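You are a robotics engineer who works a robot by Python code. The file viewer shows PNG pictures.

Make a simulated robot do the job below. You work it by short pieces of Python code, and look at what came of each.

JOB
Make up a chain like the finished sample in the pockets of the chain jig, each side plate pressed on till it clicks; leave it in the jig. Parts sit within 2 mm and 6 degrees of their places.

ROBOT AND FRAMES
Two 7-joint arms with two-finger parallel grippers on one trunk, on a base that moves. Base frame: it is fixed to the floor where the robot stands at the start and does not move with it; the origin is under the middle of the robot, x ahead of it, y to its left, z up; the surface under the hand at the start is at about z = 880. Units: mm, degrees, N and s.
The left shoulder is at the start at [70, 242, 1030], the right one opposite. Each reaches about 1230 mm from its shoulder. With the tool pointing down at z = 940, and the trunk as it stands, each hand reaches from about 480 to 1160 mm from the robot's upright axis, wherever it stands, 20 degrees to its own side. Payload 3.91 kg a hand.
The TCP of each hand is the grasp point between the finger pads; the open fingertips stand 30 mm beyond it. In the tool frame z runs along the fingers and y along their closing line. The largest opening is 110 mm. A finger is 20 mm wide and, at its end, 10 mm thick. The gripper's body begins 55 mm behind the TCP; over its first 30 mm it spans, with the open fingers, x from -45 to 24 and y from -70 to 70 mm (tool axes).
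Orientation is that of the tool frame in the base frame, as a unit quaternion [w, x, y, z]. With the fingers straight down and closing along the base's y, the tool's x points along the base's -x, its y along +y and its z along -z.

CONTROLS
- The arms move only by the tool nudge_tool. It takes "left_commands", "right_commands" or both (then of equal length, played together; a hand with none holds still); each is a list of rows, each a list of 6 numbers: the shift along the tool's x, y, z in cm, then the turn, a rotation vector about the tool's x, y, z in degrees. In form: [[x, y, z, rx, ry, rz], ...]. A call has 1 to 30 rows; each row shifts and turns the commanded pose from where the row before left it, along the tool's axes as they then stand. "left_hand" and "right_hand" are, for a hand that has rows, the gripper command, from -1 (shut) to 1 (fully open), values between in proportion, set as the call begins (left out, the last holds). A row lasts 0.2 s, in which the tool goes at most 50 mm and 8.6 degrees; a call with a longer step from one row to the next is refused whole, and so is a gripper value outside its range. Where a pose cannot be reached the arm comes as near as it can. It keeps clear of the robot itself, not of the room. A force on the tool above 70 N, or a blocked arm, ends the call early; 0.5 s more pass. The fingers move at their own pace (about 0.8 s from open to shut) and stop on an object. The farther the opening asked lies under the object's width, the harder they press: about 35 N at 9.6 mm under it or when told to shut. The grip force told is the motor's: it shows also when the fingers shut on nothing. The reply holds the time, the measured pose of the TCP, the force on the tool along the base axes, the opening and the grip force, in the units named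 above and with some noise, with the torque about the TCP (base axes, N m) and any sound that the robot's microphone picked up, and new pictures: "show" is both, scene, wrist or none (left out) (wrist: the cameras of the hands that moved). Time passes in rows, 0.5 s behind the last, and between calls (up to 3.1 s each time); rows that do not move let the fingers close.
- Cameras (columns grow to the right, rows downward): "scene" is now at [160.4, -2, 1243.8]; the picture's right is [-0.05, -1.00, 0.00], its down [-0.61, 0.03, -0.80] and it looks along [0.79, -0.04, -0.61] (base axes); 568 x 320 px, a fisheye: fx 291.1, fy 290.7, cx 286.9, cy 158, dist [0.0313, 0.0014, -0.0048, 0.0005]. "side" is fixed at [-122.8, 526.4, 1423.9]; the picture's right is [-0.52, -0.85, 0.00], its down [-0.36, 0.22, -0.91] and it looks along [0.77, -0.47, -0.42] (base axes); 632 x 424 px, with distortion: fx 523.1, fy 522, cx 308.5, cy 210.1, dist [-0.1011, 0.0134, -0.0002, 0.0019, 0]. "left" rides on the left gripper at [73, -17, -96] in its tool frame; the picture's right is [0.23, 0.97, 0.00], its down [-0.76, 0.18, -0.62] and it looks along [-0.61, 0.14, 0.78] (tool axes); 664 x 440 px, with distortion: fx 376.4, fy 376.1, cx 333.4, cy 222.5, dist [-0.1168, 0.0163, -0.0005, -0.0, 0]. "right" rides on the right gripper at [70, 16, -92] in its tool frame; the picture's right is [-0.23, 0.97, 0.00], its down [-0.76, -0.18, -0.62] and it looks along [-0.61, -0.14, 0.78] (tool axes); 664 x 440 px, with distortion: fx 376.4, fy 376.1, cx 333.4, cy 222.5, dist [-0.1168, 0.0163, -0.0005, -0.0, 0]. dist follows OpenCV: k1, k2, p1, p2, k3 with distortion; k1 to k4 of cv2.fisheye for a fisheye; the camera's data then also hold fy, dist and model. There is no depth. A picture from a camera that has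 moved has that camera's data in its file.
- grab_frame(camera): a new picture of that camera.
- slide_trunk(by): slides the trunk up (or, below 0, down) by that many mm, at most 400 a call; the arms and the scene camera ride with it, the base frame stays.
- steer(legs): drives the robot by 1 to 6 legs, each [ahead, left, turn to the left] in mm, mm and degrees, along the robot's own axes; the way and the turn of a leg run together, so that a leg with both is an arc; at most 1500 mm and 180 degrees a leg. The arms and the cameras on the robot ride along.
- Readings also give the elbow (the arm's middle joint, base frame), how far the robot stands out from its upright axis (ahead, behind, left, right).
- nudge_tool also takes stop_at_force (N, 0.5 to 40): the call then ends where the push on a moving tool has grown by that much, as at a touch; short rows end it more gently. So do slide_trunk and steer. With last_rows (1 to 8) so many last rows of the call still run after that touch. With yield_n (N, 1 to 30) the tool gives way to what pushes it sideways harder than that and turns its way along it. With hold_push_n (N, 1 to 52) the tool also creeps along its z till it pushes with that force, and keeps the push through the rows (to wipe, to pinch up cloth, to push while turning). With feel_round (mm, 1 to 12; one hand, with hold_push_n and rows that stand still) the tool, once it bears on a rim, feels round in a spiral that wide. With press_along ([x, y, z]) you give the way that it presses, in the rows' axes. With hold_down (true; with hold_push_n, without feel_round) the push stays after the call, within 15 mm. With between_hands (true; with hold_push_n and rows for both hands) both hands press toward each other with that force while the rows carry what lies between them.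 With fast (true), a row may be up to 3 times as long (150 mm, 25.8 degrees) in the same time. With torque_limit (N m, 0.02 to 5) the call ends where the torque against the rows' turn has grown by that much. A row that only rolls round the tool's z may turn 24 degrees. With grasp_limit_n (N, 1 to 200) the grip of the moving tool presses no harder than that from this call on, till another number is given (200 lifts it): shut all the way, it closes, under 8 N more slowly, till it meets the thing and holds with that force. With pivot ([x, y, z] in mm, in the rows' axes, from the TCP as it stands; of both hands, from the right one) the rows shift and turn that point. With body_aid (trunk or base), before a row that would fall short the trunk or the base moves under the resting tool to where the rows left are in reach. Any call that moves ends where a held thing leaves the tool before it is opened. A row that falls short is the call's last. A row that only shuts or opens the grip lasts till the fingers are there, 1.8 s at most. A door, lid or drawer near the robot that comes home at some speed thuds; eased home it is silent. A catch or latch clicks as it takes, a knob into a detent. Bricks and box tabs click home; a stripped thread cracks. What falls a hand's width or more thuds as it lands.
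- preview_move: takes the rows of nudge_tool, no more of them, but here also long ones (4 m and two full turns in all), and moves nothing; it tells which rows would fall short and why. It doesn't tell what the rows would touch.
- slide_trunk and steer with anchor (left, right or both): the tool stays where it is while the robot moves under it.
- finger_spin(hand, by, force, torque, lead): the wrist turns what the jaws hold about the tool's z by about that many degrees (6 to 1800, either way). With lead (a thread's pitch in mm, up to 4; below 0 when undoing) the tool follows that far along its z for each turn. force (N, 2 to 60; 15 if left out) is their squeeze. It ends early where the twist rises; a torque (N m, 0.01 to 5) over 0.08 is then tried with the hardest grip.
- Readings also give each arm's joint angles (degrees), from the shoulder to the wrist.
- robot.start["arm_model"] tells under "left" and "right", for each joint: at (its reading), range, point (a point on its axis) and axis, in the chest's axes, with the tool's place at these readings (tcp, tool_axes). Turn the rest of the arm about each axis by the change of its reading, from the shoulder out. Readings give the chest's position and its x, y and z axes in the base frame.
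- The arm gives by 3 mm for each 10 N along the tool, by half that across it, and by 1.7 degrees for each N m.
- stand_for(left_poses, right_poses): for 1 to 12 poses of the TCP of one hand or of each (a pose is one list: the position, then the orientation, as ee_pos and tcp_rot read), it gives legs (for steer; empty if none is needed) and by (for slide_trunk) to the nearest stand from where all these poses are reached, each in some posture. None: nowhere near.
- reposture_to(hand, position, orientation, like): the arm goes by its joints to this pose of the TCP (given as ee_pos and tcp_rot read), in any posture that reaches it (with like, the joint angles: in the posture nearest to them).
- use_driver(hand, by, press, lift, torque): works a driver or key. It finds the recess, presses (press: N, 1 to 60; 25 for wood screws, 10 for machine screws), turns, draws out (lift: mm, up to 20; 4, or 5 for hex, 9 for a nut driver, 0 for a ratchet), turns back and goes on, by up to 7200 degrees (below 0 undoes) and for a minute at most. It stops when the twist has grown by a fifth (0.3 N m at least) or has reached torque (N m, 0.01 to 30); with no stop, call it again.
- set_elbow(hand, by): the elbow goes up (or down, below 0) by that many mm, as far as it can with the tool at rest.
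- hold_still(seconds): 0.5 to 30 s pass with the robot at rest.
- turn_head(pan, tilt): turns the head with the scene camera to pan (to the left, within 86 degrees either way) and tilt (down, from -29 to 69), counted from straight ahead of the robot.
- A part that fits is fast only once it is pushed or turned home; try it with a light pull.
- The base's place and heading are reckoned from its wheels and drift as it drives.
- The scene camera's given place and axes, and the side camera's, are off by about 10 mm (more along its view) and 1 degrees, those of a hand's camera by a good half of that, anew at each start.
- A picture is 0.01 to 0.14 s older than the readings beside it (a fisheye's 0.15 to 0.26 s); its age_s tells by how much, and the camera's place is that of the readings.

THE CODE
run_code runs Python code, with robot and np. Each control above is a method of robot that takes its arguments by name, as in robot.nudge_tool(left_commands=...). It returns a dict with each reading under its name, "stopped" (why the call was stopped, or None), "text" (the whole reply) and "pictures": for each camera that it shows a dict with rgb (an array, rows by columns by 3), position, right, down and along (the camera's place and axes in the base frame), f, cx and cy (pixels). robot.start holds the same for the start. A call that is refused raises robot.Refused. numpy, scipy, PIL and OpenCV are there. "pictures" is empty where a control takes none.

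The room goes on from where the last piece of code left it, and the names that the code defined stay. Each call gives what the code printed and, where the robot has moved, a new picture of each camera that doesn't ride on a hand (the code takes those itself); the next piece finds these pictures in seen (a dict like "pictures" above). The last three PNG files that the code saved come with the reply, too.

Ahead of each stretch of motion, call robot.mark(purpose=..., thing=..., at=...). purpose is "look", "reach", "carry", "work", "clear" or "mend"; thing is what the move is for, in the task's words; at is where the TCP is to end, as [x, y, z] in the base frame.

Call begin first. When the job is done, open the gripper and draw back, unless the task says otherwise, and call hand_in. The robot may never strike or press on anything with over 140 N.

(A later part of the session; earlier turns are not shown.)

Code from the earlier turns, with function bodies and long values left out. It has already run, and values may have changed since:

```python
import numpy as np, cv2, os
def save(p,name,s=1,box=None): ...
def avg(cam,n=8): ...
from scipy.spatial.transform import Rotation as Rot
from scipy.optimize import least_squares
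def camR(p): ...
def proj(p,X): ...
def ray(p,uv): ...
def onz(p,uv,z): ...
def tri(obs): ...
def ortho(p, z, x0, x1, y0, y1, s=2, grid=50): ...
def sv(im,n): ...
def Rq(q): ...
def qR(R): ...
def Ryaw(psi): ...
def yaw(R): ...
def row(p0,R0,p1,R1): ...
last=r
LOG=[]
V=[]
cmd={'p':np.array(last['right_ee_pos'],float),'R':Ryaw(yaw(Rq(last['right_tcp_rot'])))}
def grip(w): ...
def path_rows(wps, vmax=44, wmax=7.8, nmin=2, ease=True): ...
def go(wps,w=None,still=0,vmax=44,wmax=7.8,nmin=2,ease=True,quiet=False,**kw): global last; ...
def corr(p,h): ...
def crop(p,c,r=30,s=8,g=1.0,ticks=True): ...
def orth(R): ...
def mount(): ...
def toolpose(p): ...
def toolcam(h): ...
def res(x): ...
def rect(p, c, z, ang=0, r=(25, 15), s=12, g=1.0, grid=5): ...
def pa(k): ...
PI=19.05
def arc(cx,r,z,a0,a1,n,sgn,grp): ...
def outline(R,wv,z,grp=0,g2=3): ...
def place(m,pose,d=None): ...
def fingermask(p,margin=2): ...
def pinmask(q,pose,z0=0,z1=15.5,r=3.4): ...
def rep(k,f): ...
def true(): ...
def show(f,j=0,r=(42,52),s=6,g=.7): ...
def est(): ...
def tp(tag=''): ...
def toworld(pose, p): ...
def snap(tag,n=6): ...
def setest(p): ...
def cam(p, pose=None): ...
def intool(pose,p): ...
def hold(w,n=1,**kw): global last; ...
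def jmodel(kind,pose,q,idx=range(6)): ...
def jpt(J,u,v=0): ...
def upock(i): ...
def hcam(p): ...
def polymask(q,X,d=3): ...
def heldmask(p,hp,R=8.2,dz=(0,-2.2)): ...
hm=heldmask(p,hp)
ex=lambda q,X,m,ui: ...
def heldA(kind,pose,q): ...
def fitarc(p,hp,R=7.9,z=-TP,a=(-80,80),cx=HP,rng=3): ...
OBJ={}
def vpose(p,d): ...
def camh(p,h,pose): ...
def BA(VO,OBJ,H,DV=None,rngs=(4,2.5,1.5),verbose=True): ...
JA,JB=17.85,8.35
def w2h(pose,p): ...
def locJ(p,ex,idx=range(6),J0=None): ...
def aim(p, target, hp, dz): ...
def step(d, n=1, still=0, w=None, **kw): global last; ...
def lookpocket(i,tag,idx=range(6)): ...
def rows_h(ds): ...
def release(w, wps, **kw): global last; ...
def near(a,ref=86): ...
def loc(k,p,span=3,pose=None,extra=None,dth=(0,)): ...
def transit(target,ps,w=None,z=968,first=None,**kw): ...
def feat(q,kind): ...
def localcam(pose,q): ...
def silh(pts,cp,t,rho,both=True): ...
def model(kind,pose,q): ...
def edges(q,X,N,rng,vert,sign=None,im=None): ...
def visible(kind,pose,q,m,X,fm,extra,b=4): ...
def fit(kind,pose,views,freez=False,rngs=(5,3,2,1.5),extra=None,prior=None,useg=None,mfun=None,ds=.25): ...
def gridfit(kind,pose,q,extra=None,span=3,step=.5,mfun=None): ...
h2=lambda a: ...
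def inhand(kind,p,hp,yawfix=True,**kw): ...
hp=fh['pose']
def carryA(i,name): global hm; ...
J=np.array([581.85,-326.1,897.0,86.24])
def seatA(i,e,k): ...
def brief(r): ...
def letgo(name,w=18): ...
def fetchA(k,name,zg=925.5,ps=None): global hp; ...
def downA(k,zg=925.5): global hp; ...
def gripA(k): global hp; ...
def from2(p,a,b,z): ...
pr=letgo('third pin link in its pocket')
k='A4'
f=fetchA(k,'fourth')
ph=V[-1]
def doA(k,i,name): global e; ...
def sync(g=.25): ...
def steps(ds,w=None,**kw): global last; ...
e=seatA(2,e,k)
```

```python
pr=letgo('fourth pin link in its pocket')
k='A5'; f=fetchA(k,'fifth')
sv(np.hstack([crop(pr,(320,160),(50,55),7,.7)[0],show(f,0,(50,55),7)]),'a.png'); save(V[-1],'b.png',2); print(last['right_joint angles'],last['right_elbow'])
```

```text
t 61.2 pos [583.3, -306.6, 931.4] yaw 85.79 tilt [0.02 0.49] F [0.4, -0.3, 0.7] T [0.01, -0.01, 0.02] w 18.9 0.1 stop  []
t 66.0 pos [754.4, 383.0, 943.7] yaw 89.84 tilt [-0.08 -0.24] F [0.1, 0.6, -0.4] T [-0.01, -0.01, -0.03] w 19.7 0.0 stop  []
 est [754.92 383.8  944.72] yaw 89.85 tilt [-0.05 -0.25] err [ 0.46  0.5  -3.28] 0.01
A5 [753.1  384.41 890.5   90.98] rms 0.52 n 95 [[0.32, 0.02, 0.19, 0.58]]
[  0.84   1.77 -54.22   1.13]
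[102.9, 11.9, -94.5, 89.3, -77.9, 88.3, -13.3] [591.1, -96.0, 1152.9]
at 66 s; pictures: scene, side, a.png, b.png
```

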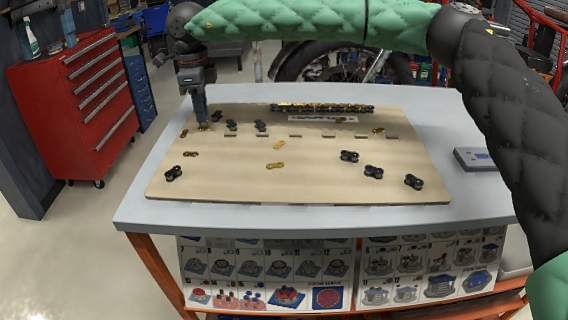

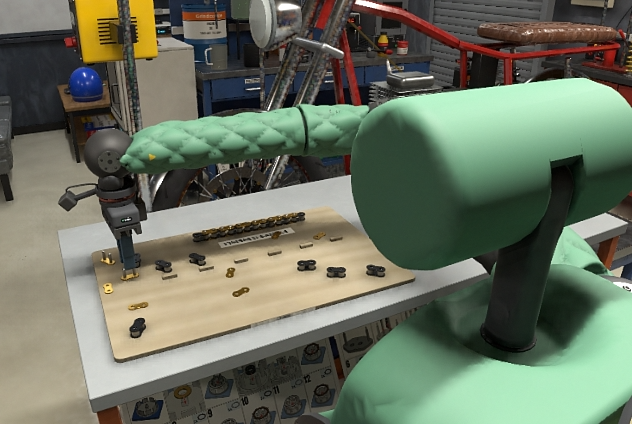

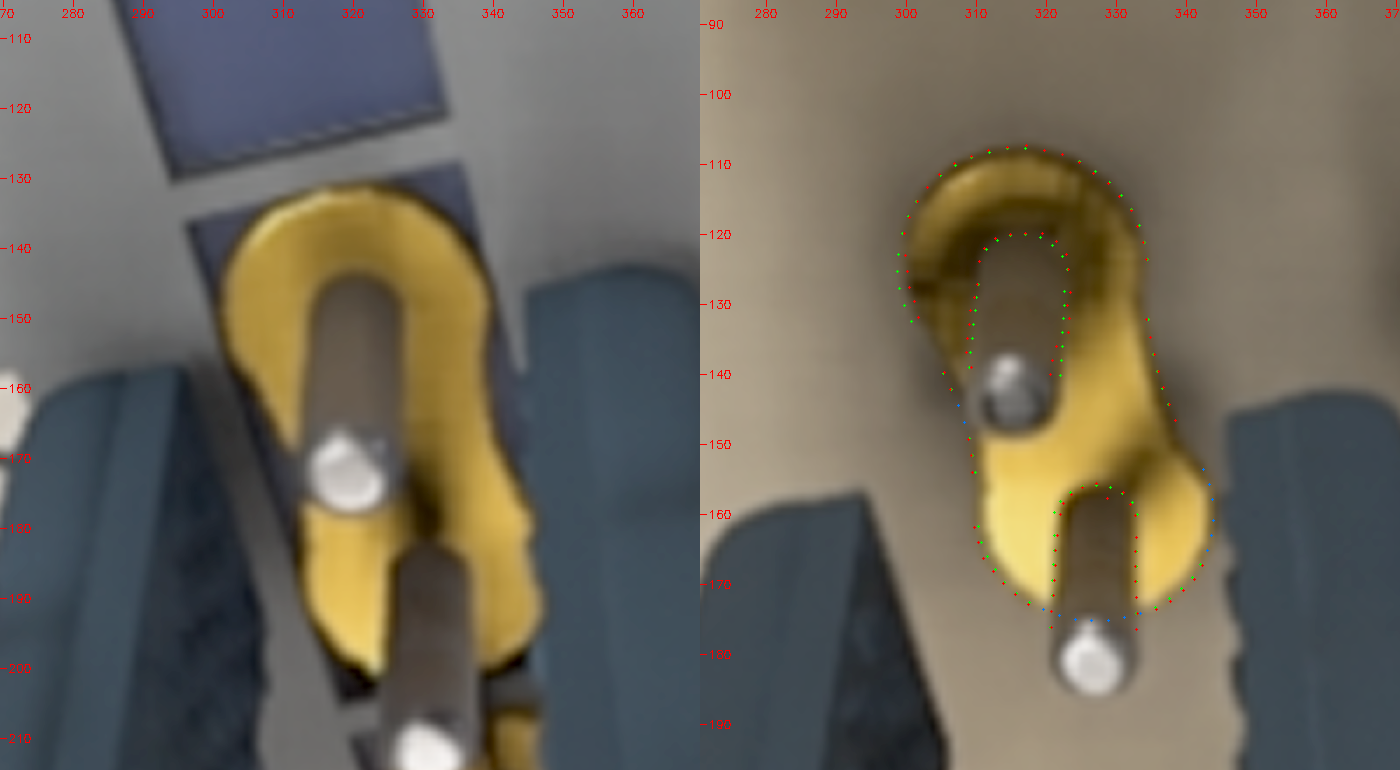

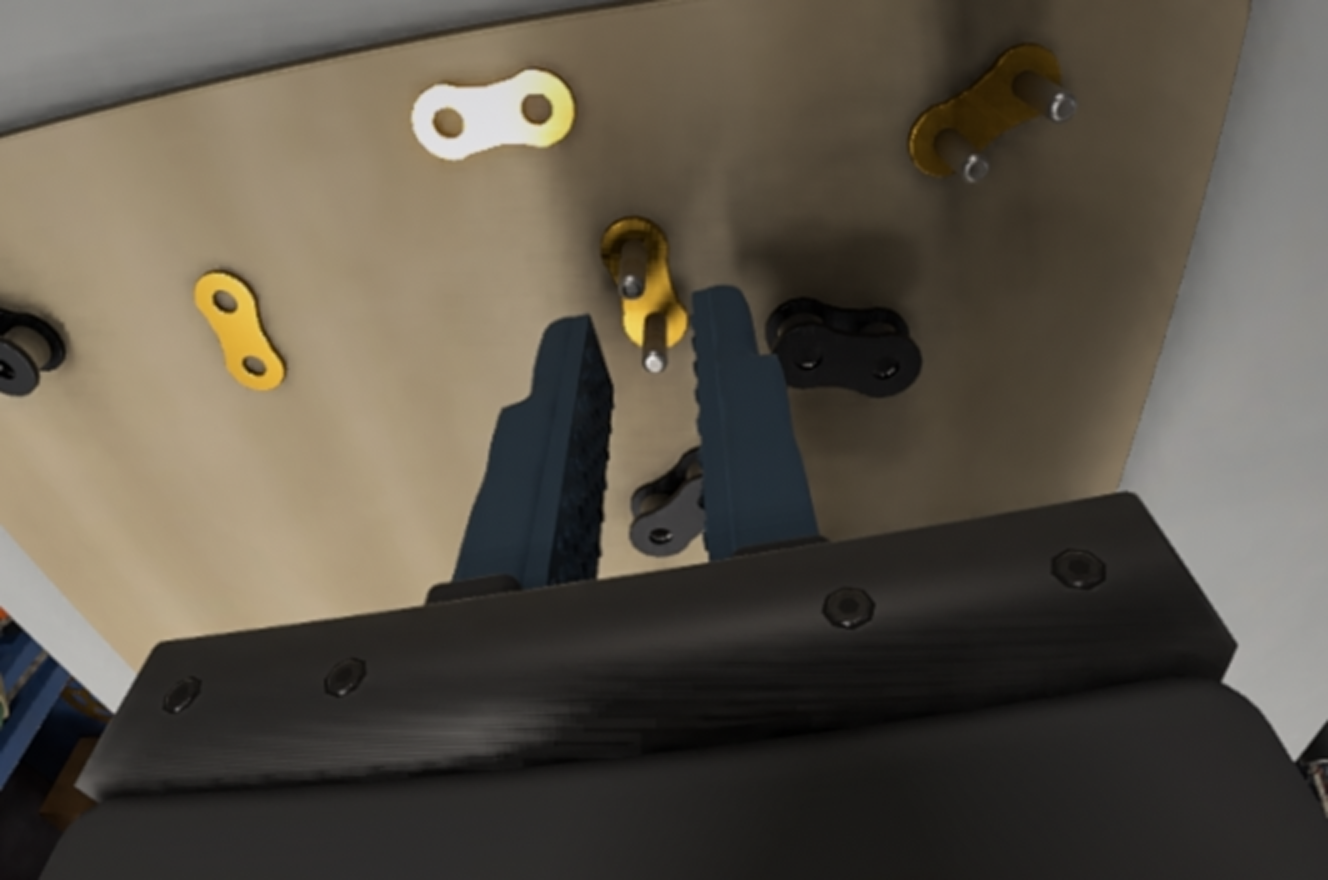

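```python
ph=V[-1]
OBJ['C6']=from2(ph,(448,122),(537,108),889.8); OBJ['A6']=from2(ph,(974,168),(1062,104),908.5); OBJ['B6']=from2(ph,(808,358),(885,368),902.2); print(OBJ['C6'],OBJ['A6'],OBJ['B6'])
def carryA(i,name):
    global hm
    Pk=jpt(J,upock(i)); pos,ps=aim(None,np.r_[Pk,J[2],J[3]],hp,11)
    robot.mark(purpose="carry",thing=name+" pin link to its pocket in the chain jig",at=[float(pos[0]),float(pos[1]),float(pos[2]-11)])
    transit(pos,ps,first=950,z=970); tp(); hm=heldmask(V[-1],hp)
def doA(k,i,name):
    global e
    f=downA(k)
    if not(abs(hp[0])<1.6 and abs(hp[1])<1.5): sv(show(f,0,(35,50),6),'b.png'); return False
    fh=gripA(k); carryA(i,name)
    p,e,f2=lookpocket(i,k+'hov',range(i+1)); fh2=inhand('A',p,hp)
    sv(np.hstack([show(f,0,(35,50),6),show(fh,0,(35,50),6),show(fh2,0,(35,50),6)]),'b.png')
    return np.hypot(*(fh2['pose']-hp)[:2])<.75 and np.hypot(*e[:2])<4 and f2['rms']<.25
if doA(k,1,'fifth'): e=seatA(1,e,k)
```

```text
[731.95418317 430.744928   889.8         -5.84268103] [832.80856192 409.29859842 908.5         28.82431102] [796.63839411 360.68415037 902.2        -21.23742569]
t 67.2 pos [752.6, 383.6, 926.6] yaw 90.81 tilt [-0.08 -0.41] F [0.2, -0.4, 0.1] T [0.03, -0.01, -0.02] w 19.7 0.0 stop  []
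A5 [753.09 383.81 890.5   91.21] rms 0.58 n 90 [[0.24, 0.0, 0.1, 0.54]]
[  0.64  -0.13 -35.76   0.39]
t 67.7 pos [752.8, 383.2, 926.9] yaw 90.81 tilt [-0.08  0.08] F [0.2, 0.2, 0.8] T [0.0, -0.01, 0.01] w 4.5 34.5 stop  []
held [  1.27   0.08 -35.76  -0.  ] rms 0.35 n 38 [[0.05, 0.11, 0.07, 0.0]]
t 72.3 pos [585.7, -269.7, 945.7] yaw 86.60 tilt [0.25 0.07] F [-0.7, -1.3, -1.1] T [0.05, -0.01, -0.03] w 4.5 35.0 stop  []
 est [ 585.87 -268.83  945.24] yaw 86.54 tilt [0.26 0.06] err [0.28 1.51 1.48] 0.30
Jz [ 582.19 -325.97  898.02   86.1 ] rms 0.10 n 46 [[-0.0, -0.0, 0.0, 0.0]]
pocket - held [ -1.44  -0.08 -11.46  -0.44]
held [  1.11  -0.39 -35.76  -0.  ] rms 0.58 n 38 [[0.44, 0.35, -0.13, 0.0]]
t 73.0 pos [585.8, -270.5, 937.6] yaw 86.11 tilt [ 0.16 -0.01] F [0.9, 0.6, 0.5] T [0.02, 0.02, 0.0] w 4.5 34.8 stop  []
Jz [ 581.74 -327.21  897.27   86.22] rms 0.08 n 40 [[0.01, -0.0, 0.0, 0.0]]
pocket - held [-0.35 -0.05 -3.68  0.13]
t 74.4 pos [585.3, -271.4, 933.4] yaw 86.11 tilt [0.25 0.07] F [-0.1, 0.4, 3.7] T [0.02, 0.03, 0.02] w 4.5 34.7 stop  []
Jz [ 582.15 -326.89  897.47   86.22] rms 0.08 n 35 [[0.0, -0.0, 0.0, 0.0]]
pocket - held [-0.18  0.04  0.18  0.13]
at 74 s; pictures: scene, side, b.png, a.png
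```

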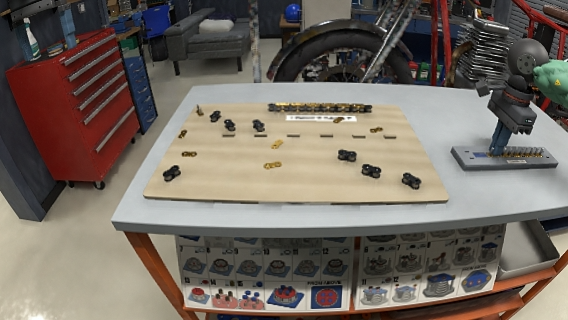

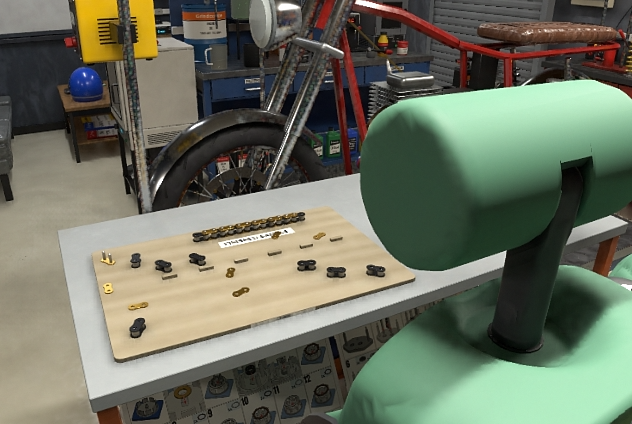

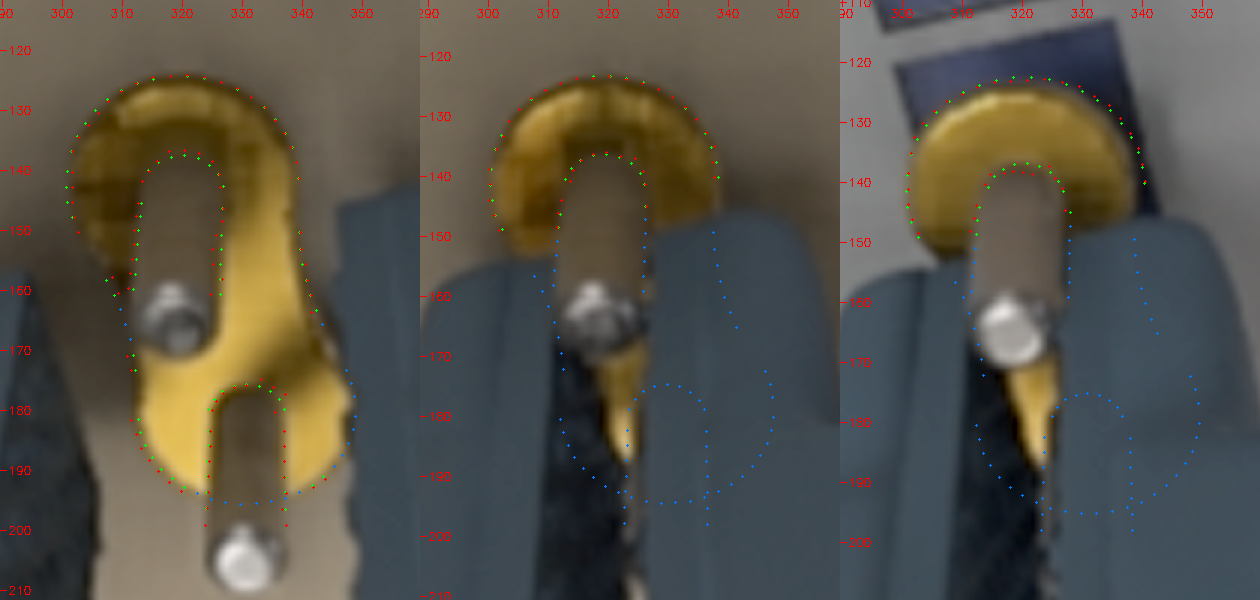

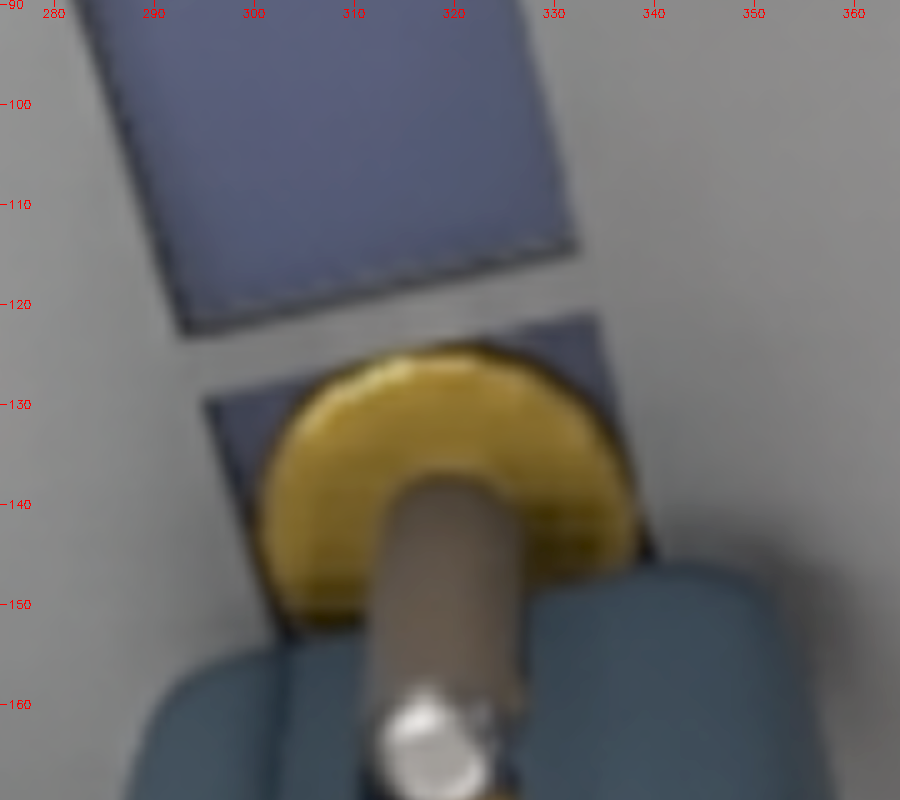

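```python
def byname(t): return [p for p in V if p['tag']==t][-1]
p=byname('A5hov'); hm_=hm
f,f2=locJ(p,ex,range(2)); Jf=f2['pose']
sv(rect(cam(p),jpt(Jf,110),Jf[2],Jf[3],(50,50),11,.8),'a.png'); save(p,'b.png',2)
q=cam(V[3]); fj=fit('J',J,[q]); Jf3=fj['pose']
sv(rect(q,jpt(Jf3,110),Jf3[2],Jf3[3],(50,50),11,.8),'c.png')
```

```text
at 74 s; pictures: a.png, b.png, c.png
```

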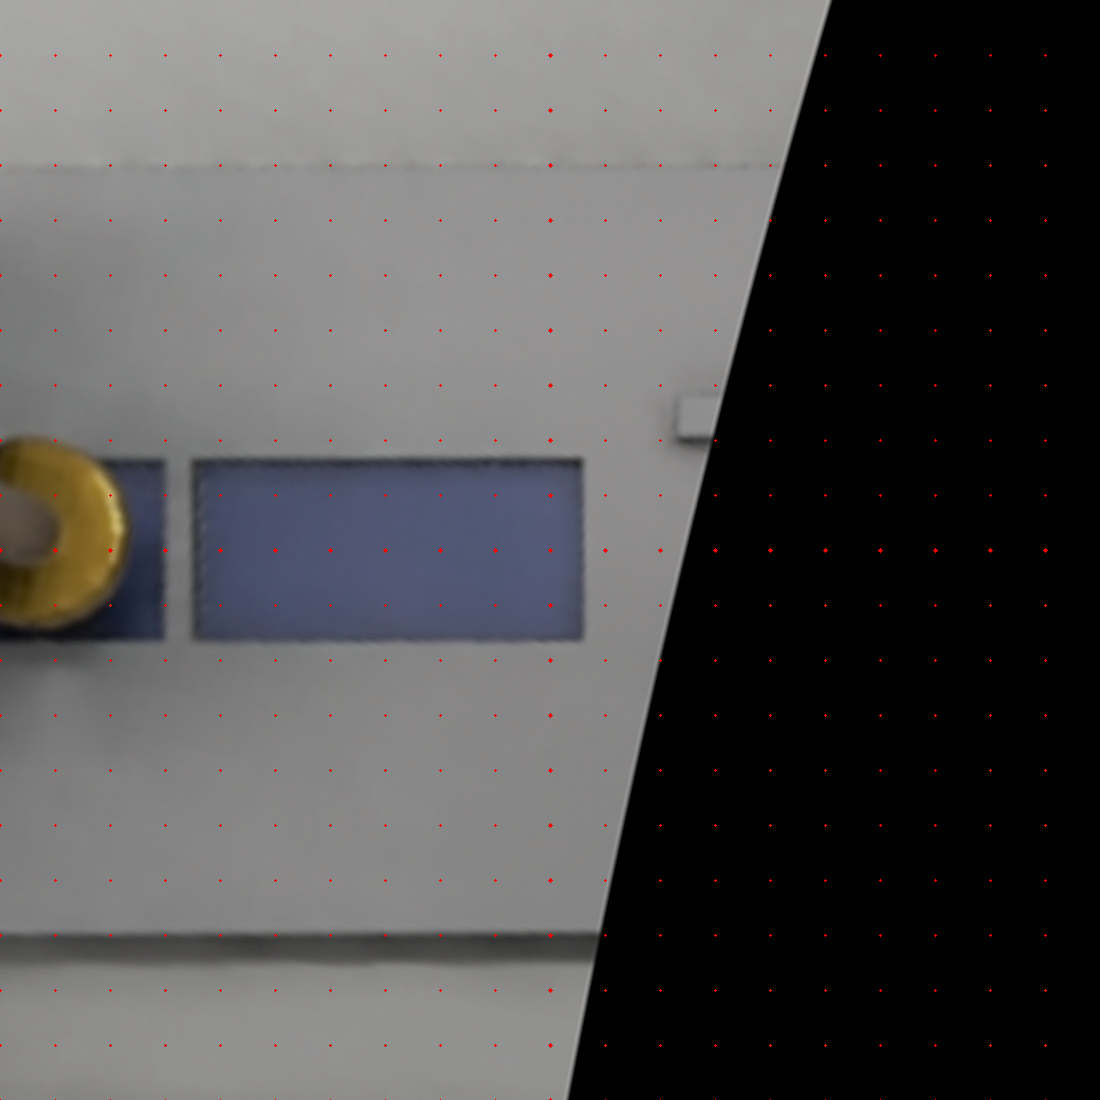

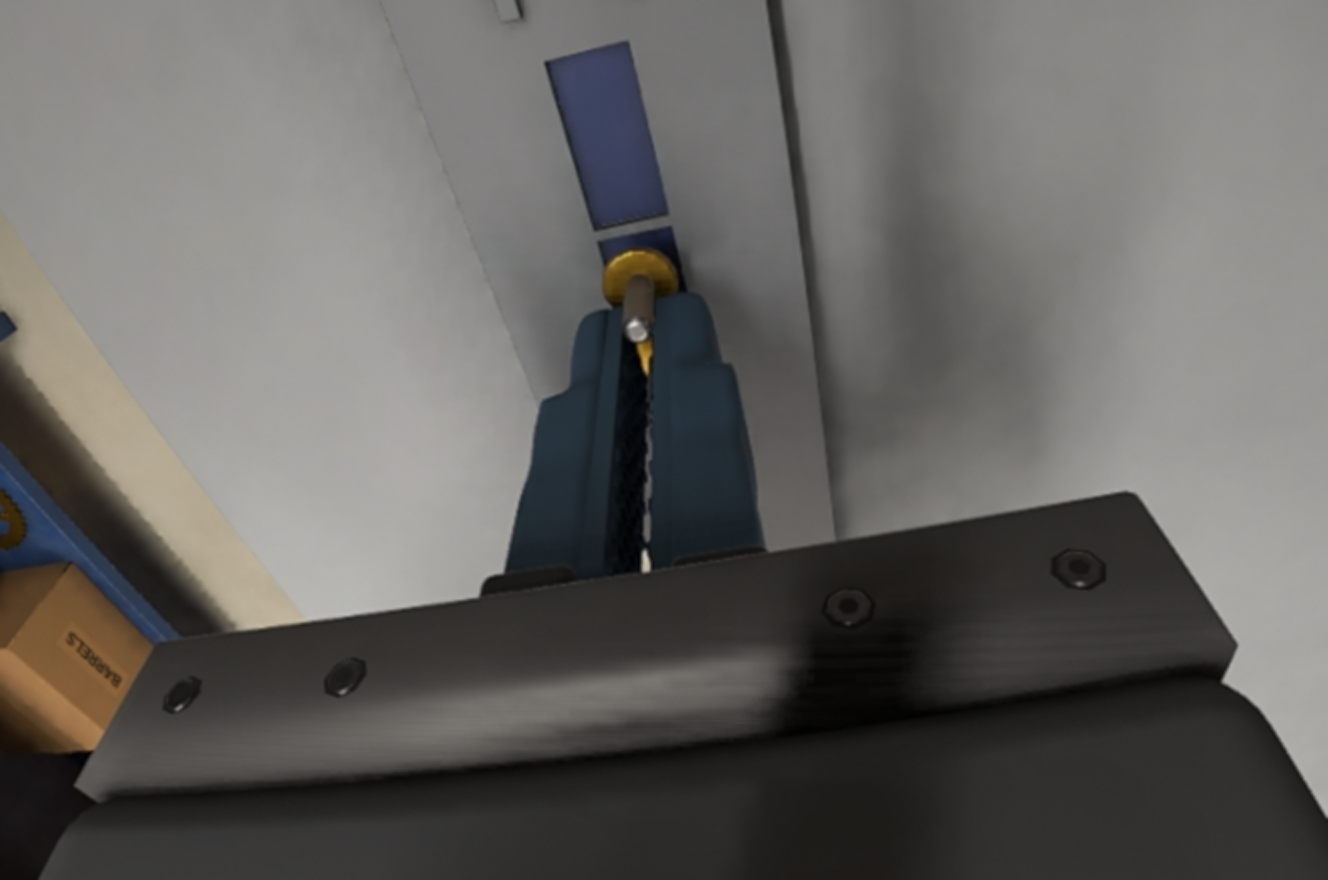

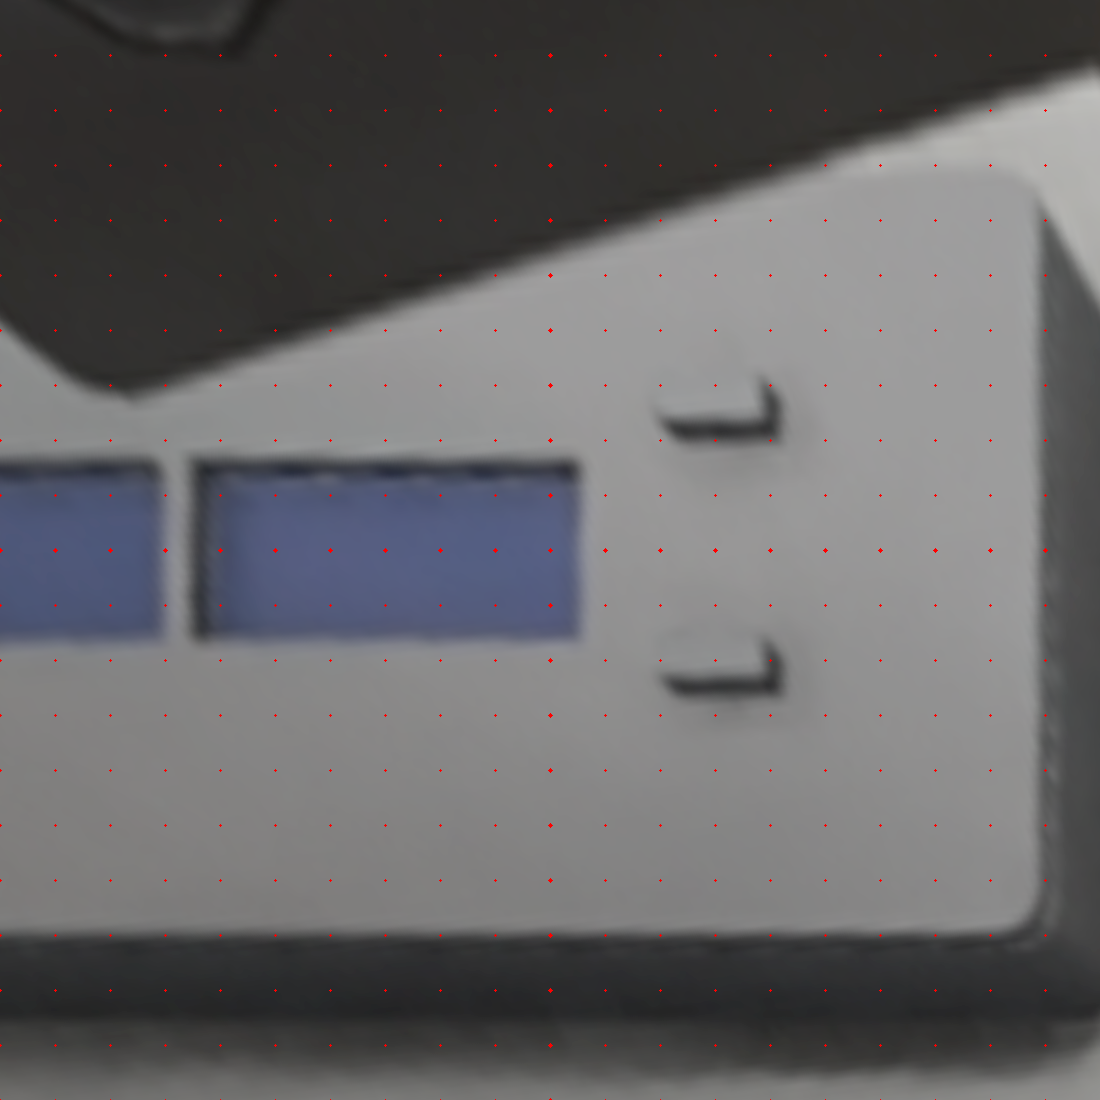

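```python
JW=[34.9,34.9]
def jmodel(kind,pose,q,idx=range(6),sides=True):
    o=[]
    for i in idx:
        c=(2.5-i)*2*PI
        for sg in (1,-1):
            for y in np.linspace(-6.6,6.6,9): o.append([c+sg*JA,y,0,sg,0,0,0,1])
            for x in np.linspace(-16,16,13): o.append([c+x,sg*JB,0,0,sg,1,0,1])
    if sides:
        u0=localcam(pose,q)[0]
        for x in np.arange(max(-148,u0-125),min(148,u0-15),3.):
            o.append([x,-JW[0],0,0,-1,2,0,-1]); o.append([x,JW[1],0,0,1,3,0,1])
    return np.array(o)
def fit(kind,pose,views,freez=False,rngs=(5,3,2,1.5),extra=None,prior=None,useg=None,mfun=None,ds=.25):
    pose=np.array(pose,float); D=np.zeros((len(views),4)); p00=pose.copy()
    fm=[fingermask(q) for q in views]; F=[feat(q,kind) for q in views]
    if kind=='J' and mfun is None: mfun=jmodel
    for rng in rngs:
        ob=[]
        for j,q in enumerate(views):
            m=(mfun or model)(kind,pose,q); X,N=place(m,pose,D[j]); g=m[:,5]
            ok=visible(kind,pose,q,m,X,fm[j],extra)
            if useg is not None: ok&=np.isin(g,useg)
            sign=m[:,7] if m.shape[1]>7 else None
            e,n,st=edges(q,X,N,rng,m[:,6],sign=sign,im=F[j]); ok&=st>2.0
            ob.append((ok,e,n,np.minimum(st/(20 if kind in 'AC' else 10),1)**.5,m))
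        def rs(x):
            out=[]
            for j,(q,(ok,e,n,w,m)) in enumerate(zip(views,ob)):
                X,_=place(m[ok],x[:4],x[4+4*j:8+4*j]); out.append(np.sum((proj(q,X)-e[ok])*n[ok],1)*w[ok])
            out.append((x[4:].reshape(-1,4)/(.1 if rng>2.5 and np.isscalar(ds) else ds)*.5).ravel()); out.append([(x[2]-p00[2])*(.01 if freez is True else 100 if freez is False else freez)])
            out.append((x[[0,1,3]]-p00[[0,1,3]])*(.01 if prior is None else prior))
            return np.concatenate(out)
        s=least_squares(rs,np.r_[pose,D.ravel()],loss='soft_l1',f_scale=.35); pose=s.x[:4]; D=s.x[4:].reshape(-1,4)
    n=sum(o[0].sum() for o in ob)
    return dict(pose=pose,D=D,ob=ob,rms=float(np.sqrt(np.mean(s.fun[:n]**2))),n=int(n),views=views)
JA,JB=17.88,8.36
for tag,i in (('A1hov',5),('A2hov',4),('A3hov',3),('A3low',3),('A4hov',2),('A4in',2),('A5hov',1),('A5low',1),('A5in',1)):
    p=byname(tag); q=cam(p)
    g=gridfit('J',J,q,ex,2.5,.4,mfun=lambda k,po,q: jmodel(k,po,q,range(i+1),False))
    f=fit('J',g,[q],extra=ex,rngs=(2.5,2,1.5),freez=True,mfun=lambda k,po,q: jmodel(k,po,q,range(i+1),False),ds=np.array([.1,.1,1,1]))
    f2=fit('J',f['pose'],[q],extra=ex,rngs=(2.5,1.5),mfun=lambda k,po,q: jmodel(k,po,q,range(i+1)),ds=np.array([.1,.1,2,2]),prior=10)
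    ok,_,_,_,m=f2['ob'][0]; rep(tag,f2); print('    ',[(int((ok&(m[:,5]==g)).sum())) for g in range(4)])
```

```text
A1hov [ 581.85 -326.08  897.38   86.23] rms 0.18 n 127 [[0.01, 0.0, 0.01, 0.29]]
     [36, 33, 35, 23]
A2hov [ 580.95 -326.01  897.87   86.2 ] rms 0.11 n 125 [[0.03, 0.01, 0.05, 0.26]]
     [34, 32, 35, 24]
A3hov [ 582.05 -326.59  897.28   86.19] rms 0.13 n 123 [[0.02, 0.01, 0.02, 0.27]]
     [32, 32, 35, 24]
A3low [ 582.84 -326.78  896.23   86.17] rms 0.13 n 111 [[0.04, 0.03, 0.07, 0.31]]
     [23, 30, 35, 23]
A4hov [ 581.88 -326.27  896.74   86.22] rms 0.12 n 114 [[0.04, 0.02, 0.07, 0.3]]
     [25, 31, 35, 23]
A4in [ 581.41 -325.82  896.41   86.25] rms 0.13 n 108 [[0.04, 0.02, 0.05, 0.31]]
     [19, 31, 35, 23]
A5hov [ 582.27 -325.98  897.99   86.15] rms 0.13 n 114 [[-0.03, -0.01, -0.01, 0.18]]
     [27, 29, 34, 24]
A5low [ 581.77 -327.22  897.24   86.24] rms 0.12 n 107 [[-0.02, -0.01, -0.04, 0.15]]
     [20, 28, 35, 24]
A5in [ 582.25 -326.92  897.43   86.28] rms 0.13 n 101 [[-0.01, -0.01, -0.06, 0.17]]
     [15, 27, 35, 24]
at 74 s; pictures: none, as the robot has not moved
```

```python
JW=[34.92,35.14]
def locJ(p,ex,idx=range(6),J0=None):
    q=cam(p)
    j0=gridfit('J',J if J0 is None else J0,q,ex,2.5,.4,mfun=lambda k,po,q: jmodel(k,po,q,idx,False))
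    mf=lambda k,po,q: jmodel(k,po,q,idx)
    f=fit('J',j0,[q],extra=ex,rngs=(4,2.5),mfun=mf,freez=.3,ds=np.array([.04]*4))
    f2=fit('J',f['pose'],[q],extra=ex,rngs=(2.5,1.5,1.5),freez=True,mfun=mf,ds=np.array([.03]*4))
    return f,f2
pr=letgo('fifth pin link in its pocket')
k='A6'; f=fetchA(k,'sixth')
sv(np.hstack([crop(pr,(320,160),(50,55),7,.7)[0],show(f,0,(50,55),7)]),'a.png'); save(V[-1],'b.png',2); print(last['right_joint angles'],last['right_elbow'])
```

```text
t 75.0 pos [585.6, -270.0, 931.6] yaw 85.46 tilt [0.25 0.07] F [1.3, 0.9, 0.5] T [0.03, -0.03, -0.01] w 18.9 0.0 stop  []
t 79.9 pos [833.2, 409.3, 946.5] yaw 28.49 tilt [ 0.14 -0.08] F [-1.0, 0.0, -0.8] T [-0.01, -0.02, -0.01] w 19.9 0.0 stop  []
 est [833.72 408.98 945.74] yaw 28.56 tilt [ 0.08 -0.12] err [ 0.91 -0.32 -2.26] -0.26
A6 [833.9  409.02 890.5   28.05] rms 0.38 n 91 [[0.06, -0.21, -0.35, -0.04]]
[  0.16   0.09 -55.24  -0.51]
[103.5, 6.1, -97.4, 74.9, -76.1, 87.5, 38.9] [598.5, -44.0, 1157.1]
at 80 s; pictures: scene, side, a.png, b.png
```

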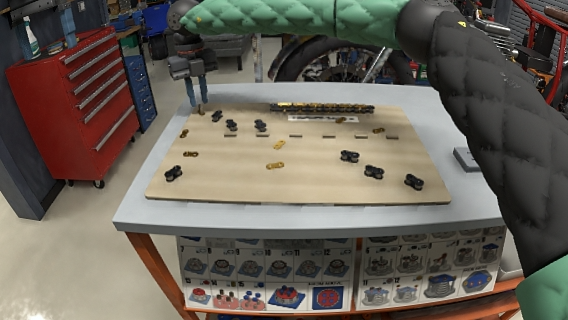

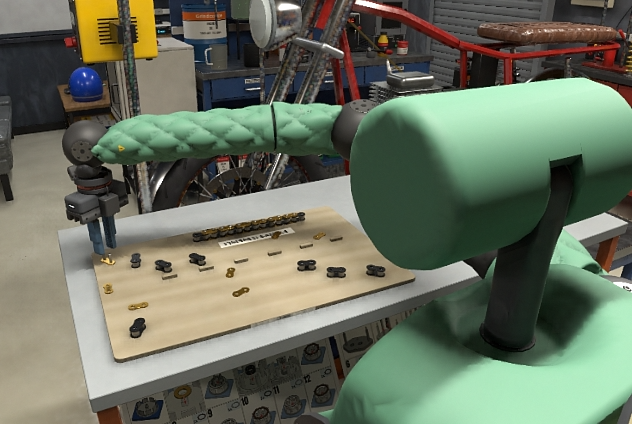

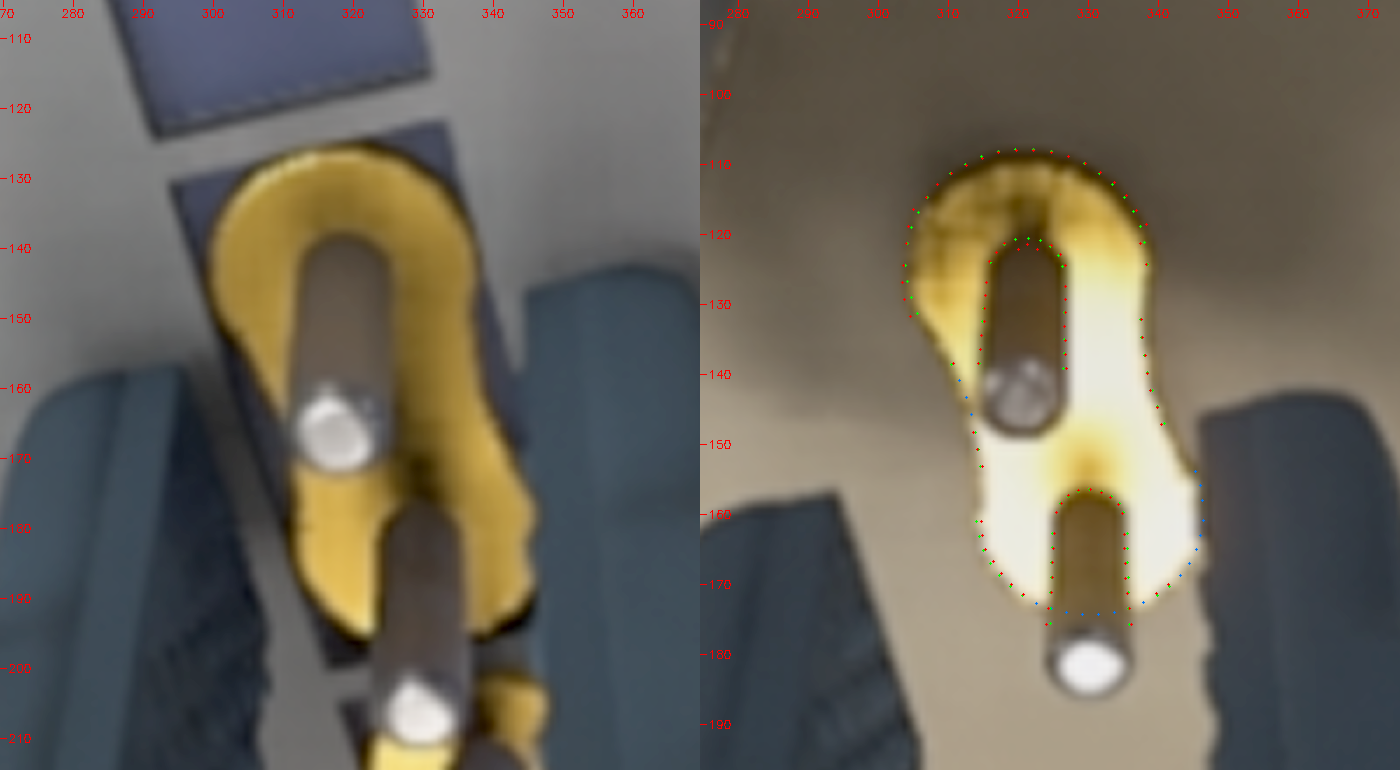

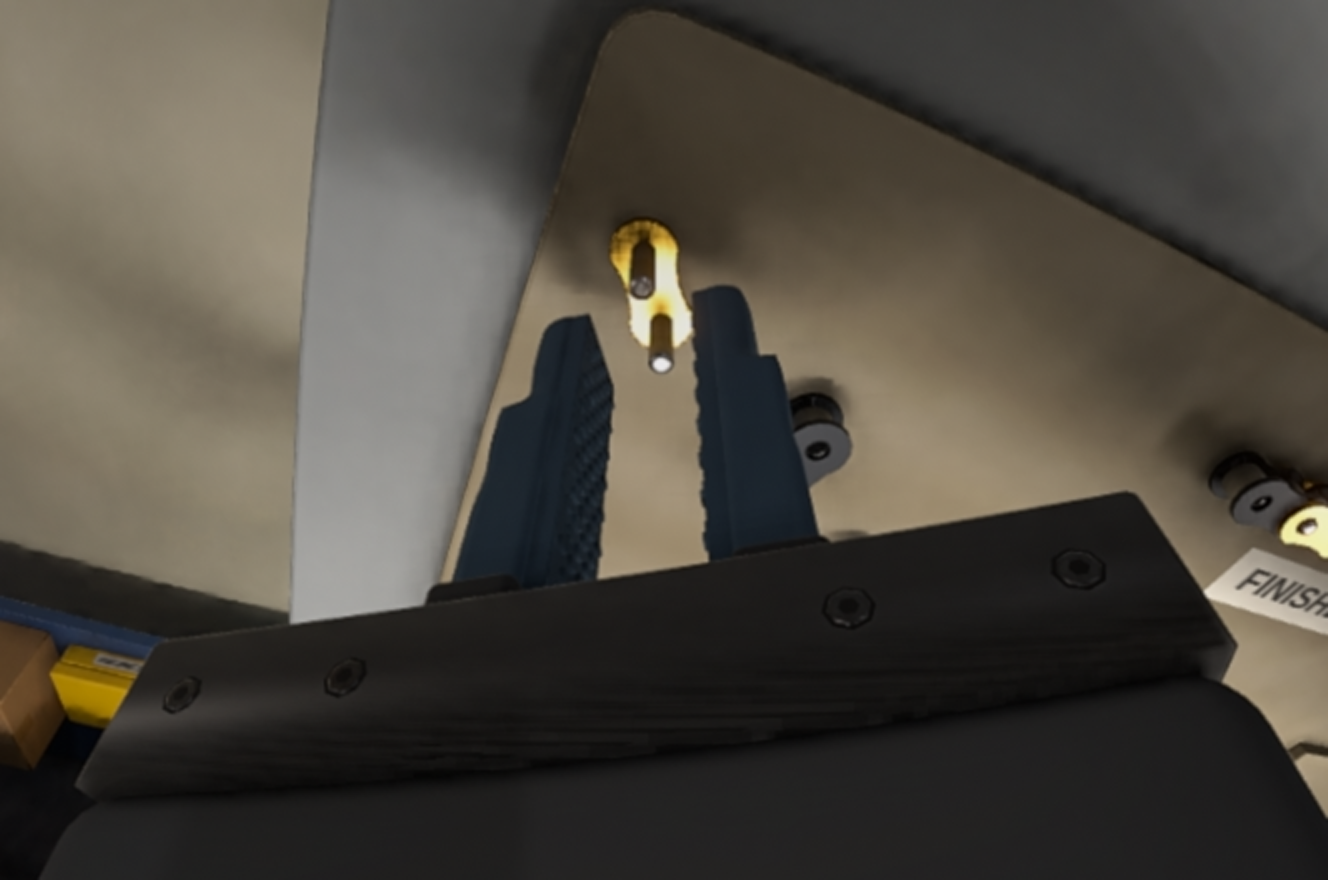

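```python
ok=doA(k,0,'sixth'); print(ok)
def showJ(f,c=(320,100),r=(130,100),s=5,g=.8):
    q=f['views'][0]; ok,e,_,_,m=f['ob'][0]; X,_=place(m,f['pose'],f['D'][0]); uv=proj(q,X); im,M=crop(q,c,r,s,g)
    for a,b,k in zip(uv,e,ok):
        if k:
            cv2.circle(im,tuple(np.round(M@np.r_[a,1]).astype(int).tolist()),1,(0,255,0),-1); cv2.circle(im,tuple(np.round(M@np.r_[b,1]).astype(int).tolist()),1,(255,0,0),-1)
    return im
f,f2=locJ(V[-1],ex,range(1)); sv(showJ(f2),'a.png')
```

```text
t 81.0 pos [831.7, 408.5, 924.4] yaw 28.13 tilt [ 0.06 -0.22] F [-0.7, 0.6, 0.4] T [0.0, -0.01, 0.0] w 19.9 0.0 stop  []
A6 [832.56 408.41 890.5   28.16] rms 0.43 n 90 [[-0.04, -0.07, -0.2, -0.0]]
[  0.26   0.04 -33.83   0.04]
t 81.8 pos [831.8, 408.6, 924.4] yaw 28.13 tilt [ 0.06 -0.22] F [0.5, 0.6, 0.3] T [0.0, -0.04, 0.02] w 4.5 34.8 stop  []
held [ -0.04   0.15 -33.83  -0.  ] rms 0.29 n 32 [[0.14, 0.03, 0.16, 0.0]]
t 86.1 pos [588.6, -230.4, 942.7] yaw 86.19 tilt [ 0.07 -0.25] F [0.2, 0.4, -0.5] T [-0.01, 0.01, -0.01] w 4.5 34.7 stop  []
 est [ 588.7  -230.42  942.66] yaw 86.17 tilt [ 0.04 -0.28] err [0.45 0.6  0.82] -0.07
Jz [ 582.04 -326.09  897.13   86.2 ] rms 0.12 n 65 [[-0.0, -0.0, 0.0, -0.0]]
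pocket - held [ -0.39   0.2  -11.7    0.03]
held [  0.16  -0.48 -33.83  -0.  ] rms 0.51 n 33 [[0.3, 0.06, -0.08, 0.0]]
True
at 86 s; pictures: scene, side, b.png, a.png
```

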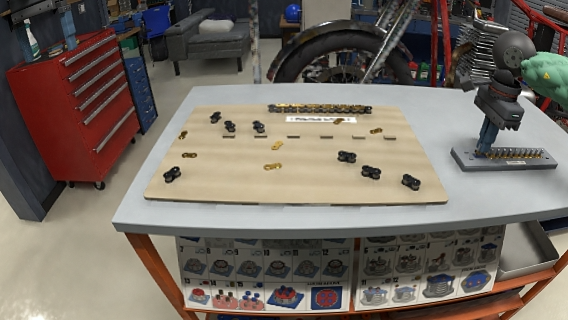

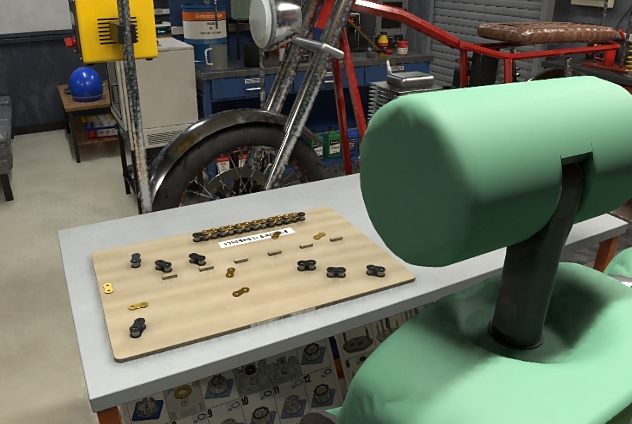

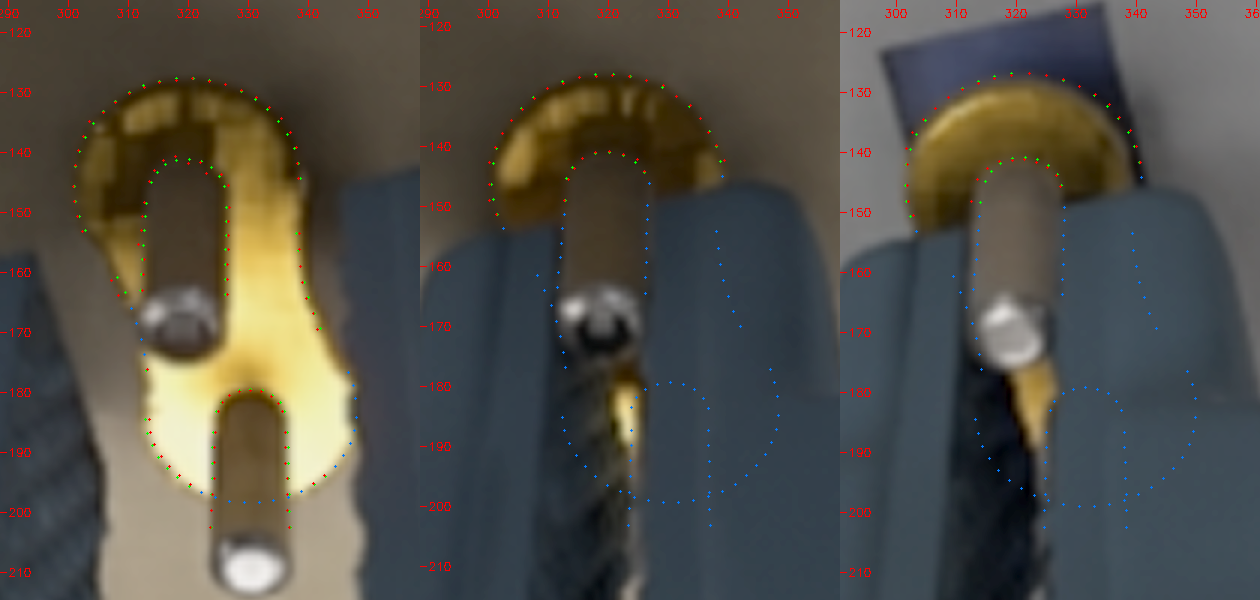

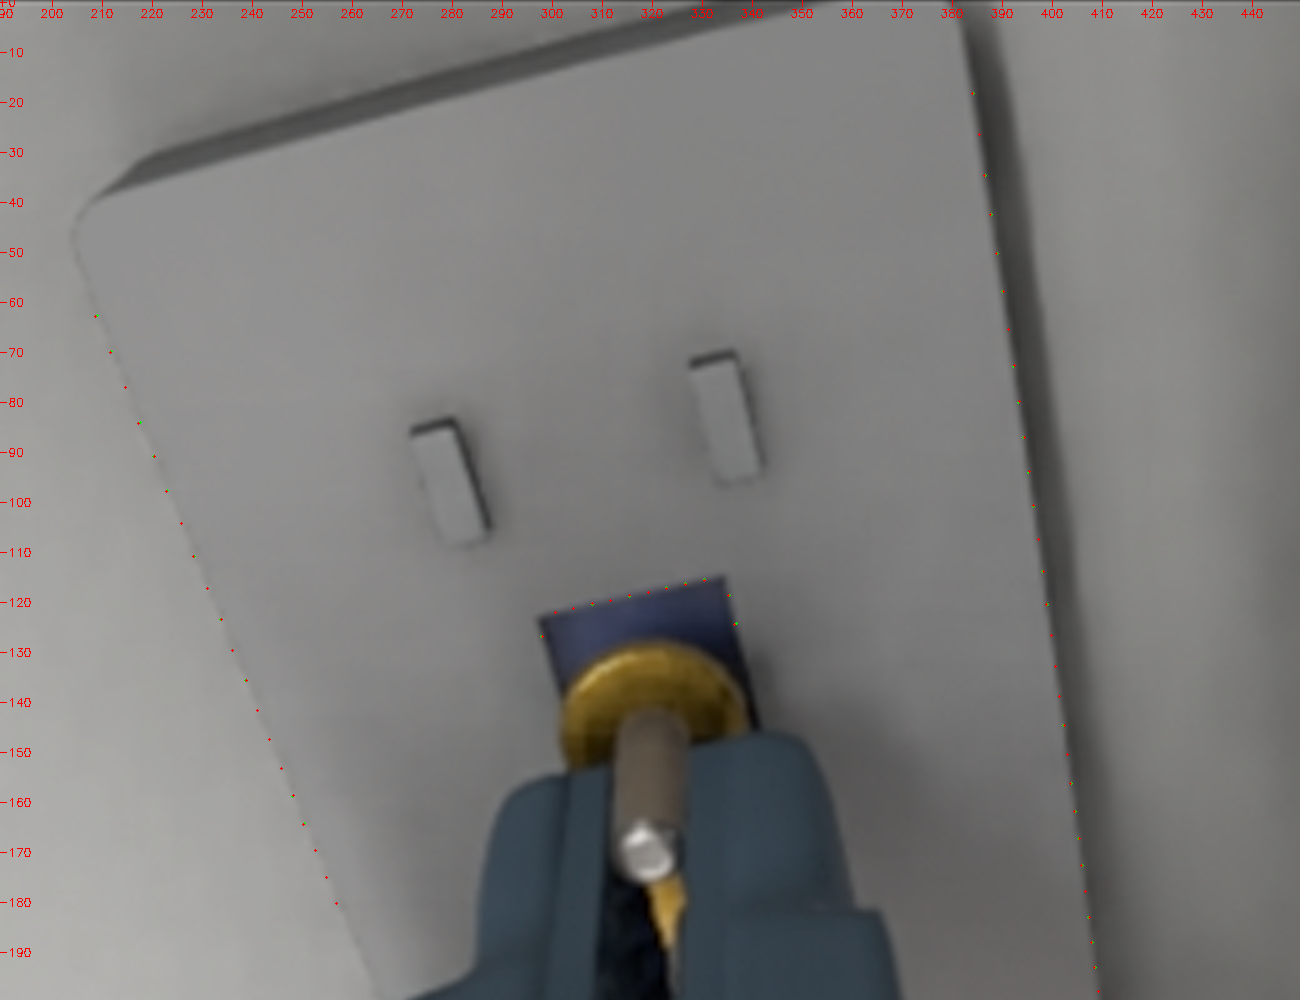

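```python
JE=[154.6]
def jmodel(kind,pose,q,idx=range(6),sides=True):
    o=[]
    for i in idx:
        c=(2.5-i)*2*PI
        for sg in (1,-1):
            for y in np.linspace(-7,7,11): o.append([c+sg*JA,y,0,sg,0,0,0,1])
            for x in np.linspace(-16.5,16.5,14): o.append([c+x,sg*JB,0,0,sg,1,0,1])
    if sides:
        u0=localcam(pose,q)[0]
        for x in np.arange(max(-148,u0-125),min(148,u0-15),3.):
            o.append([x,-JW[0],0,0,-1,2,0,-1]); o.append([x,JW[1],0,0,1,3,0,1])
        if u0>165:
            for y in np.linspace(-28,28,15): o.append([JE[0],y,0,1,0,2,0,-1])
    return np.array(o)
def toJ(X,Jf):
    a=np.radians(Jf[3]); return (np.atleast_2d(X)[:,:2]-Jf[:2])@np.array([[np.cos(a),-np.sin(a)],[np.sin(a),np.cos(a)]])
Jf=f2['pose']; q=cam(V[-1]); m=np.array([[154.6,y,0,1,0,2,0,-1] for y in np.linspace(-28,28,15)]); X,N=place(m,Jf)
ee,n,st=edges(q,X,N,3,m[:,6],m[:,7]); okk=(ee[:,1]>4)&(st>3); L=toJ(onz(q,ee[okk],Jf[2]),Jf); print(L.round(2).T); JE[0]=float(np.median(L[:,0]))
print(toJ(onz(q,[(271.5,85.5),(280.5,83),(327,71),(336.5,69.5),(288,105.5)],Jf[2]),Jf).round(1))
e=seatA(0,e,k)
```

```text
[[154.9  154.88 154.92 154.87 154.88 154.91 154.87 154.83 154.84 154.87 154.86 154.85]
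 [-15.99 -12.    -8.    -4.    -0.     3.99   7.99  11.99  15.99  19.98  23.98  27.98]]
[[131.4  13.8]
 [131.5   9.9]
 [131.8  -9.6]
 [131.6 -13.4]
 [121.6   9.7]]
t 87.5 pos [587.6, -231.4, 934.5] yaw 86.19 tilt [-0.01 -0.16] F [-0.2, -0.2, -0.6] T [0.01, 0.01, -0.02] w 4.5 34.7 stop  []
Jz [ 581.33 -327.14  896.88   86.21] rms 0.12 n 72 [[-0.0, -0.0, 0.0, -0.0]]
pocket - held [-0.36  0.34 -3.75  0.06]
t 89.5 pos [588.1, -229.7, 931.7] yaw 86.19 tilt [-0.01 -0.16] F [0.2, 0.7, 1.5] T [0.04, 0.03, 0.03] w 4.5 34.6 stop stopped in row 6 (right hand): the force on the tool changed by as much as  []
Jz [ 582.16 -326.13  896.37   86.24] rms 0.15 n 70 [[-0.0, -0.0, 0.0, -0.0]]
pocket - held [-0.04 -0.26 -0.79  0.07]
at 90 s; pictures: scene, side, a.png
```

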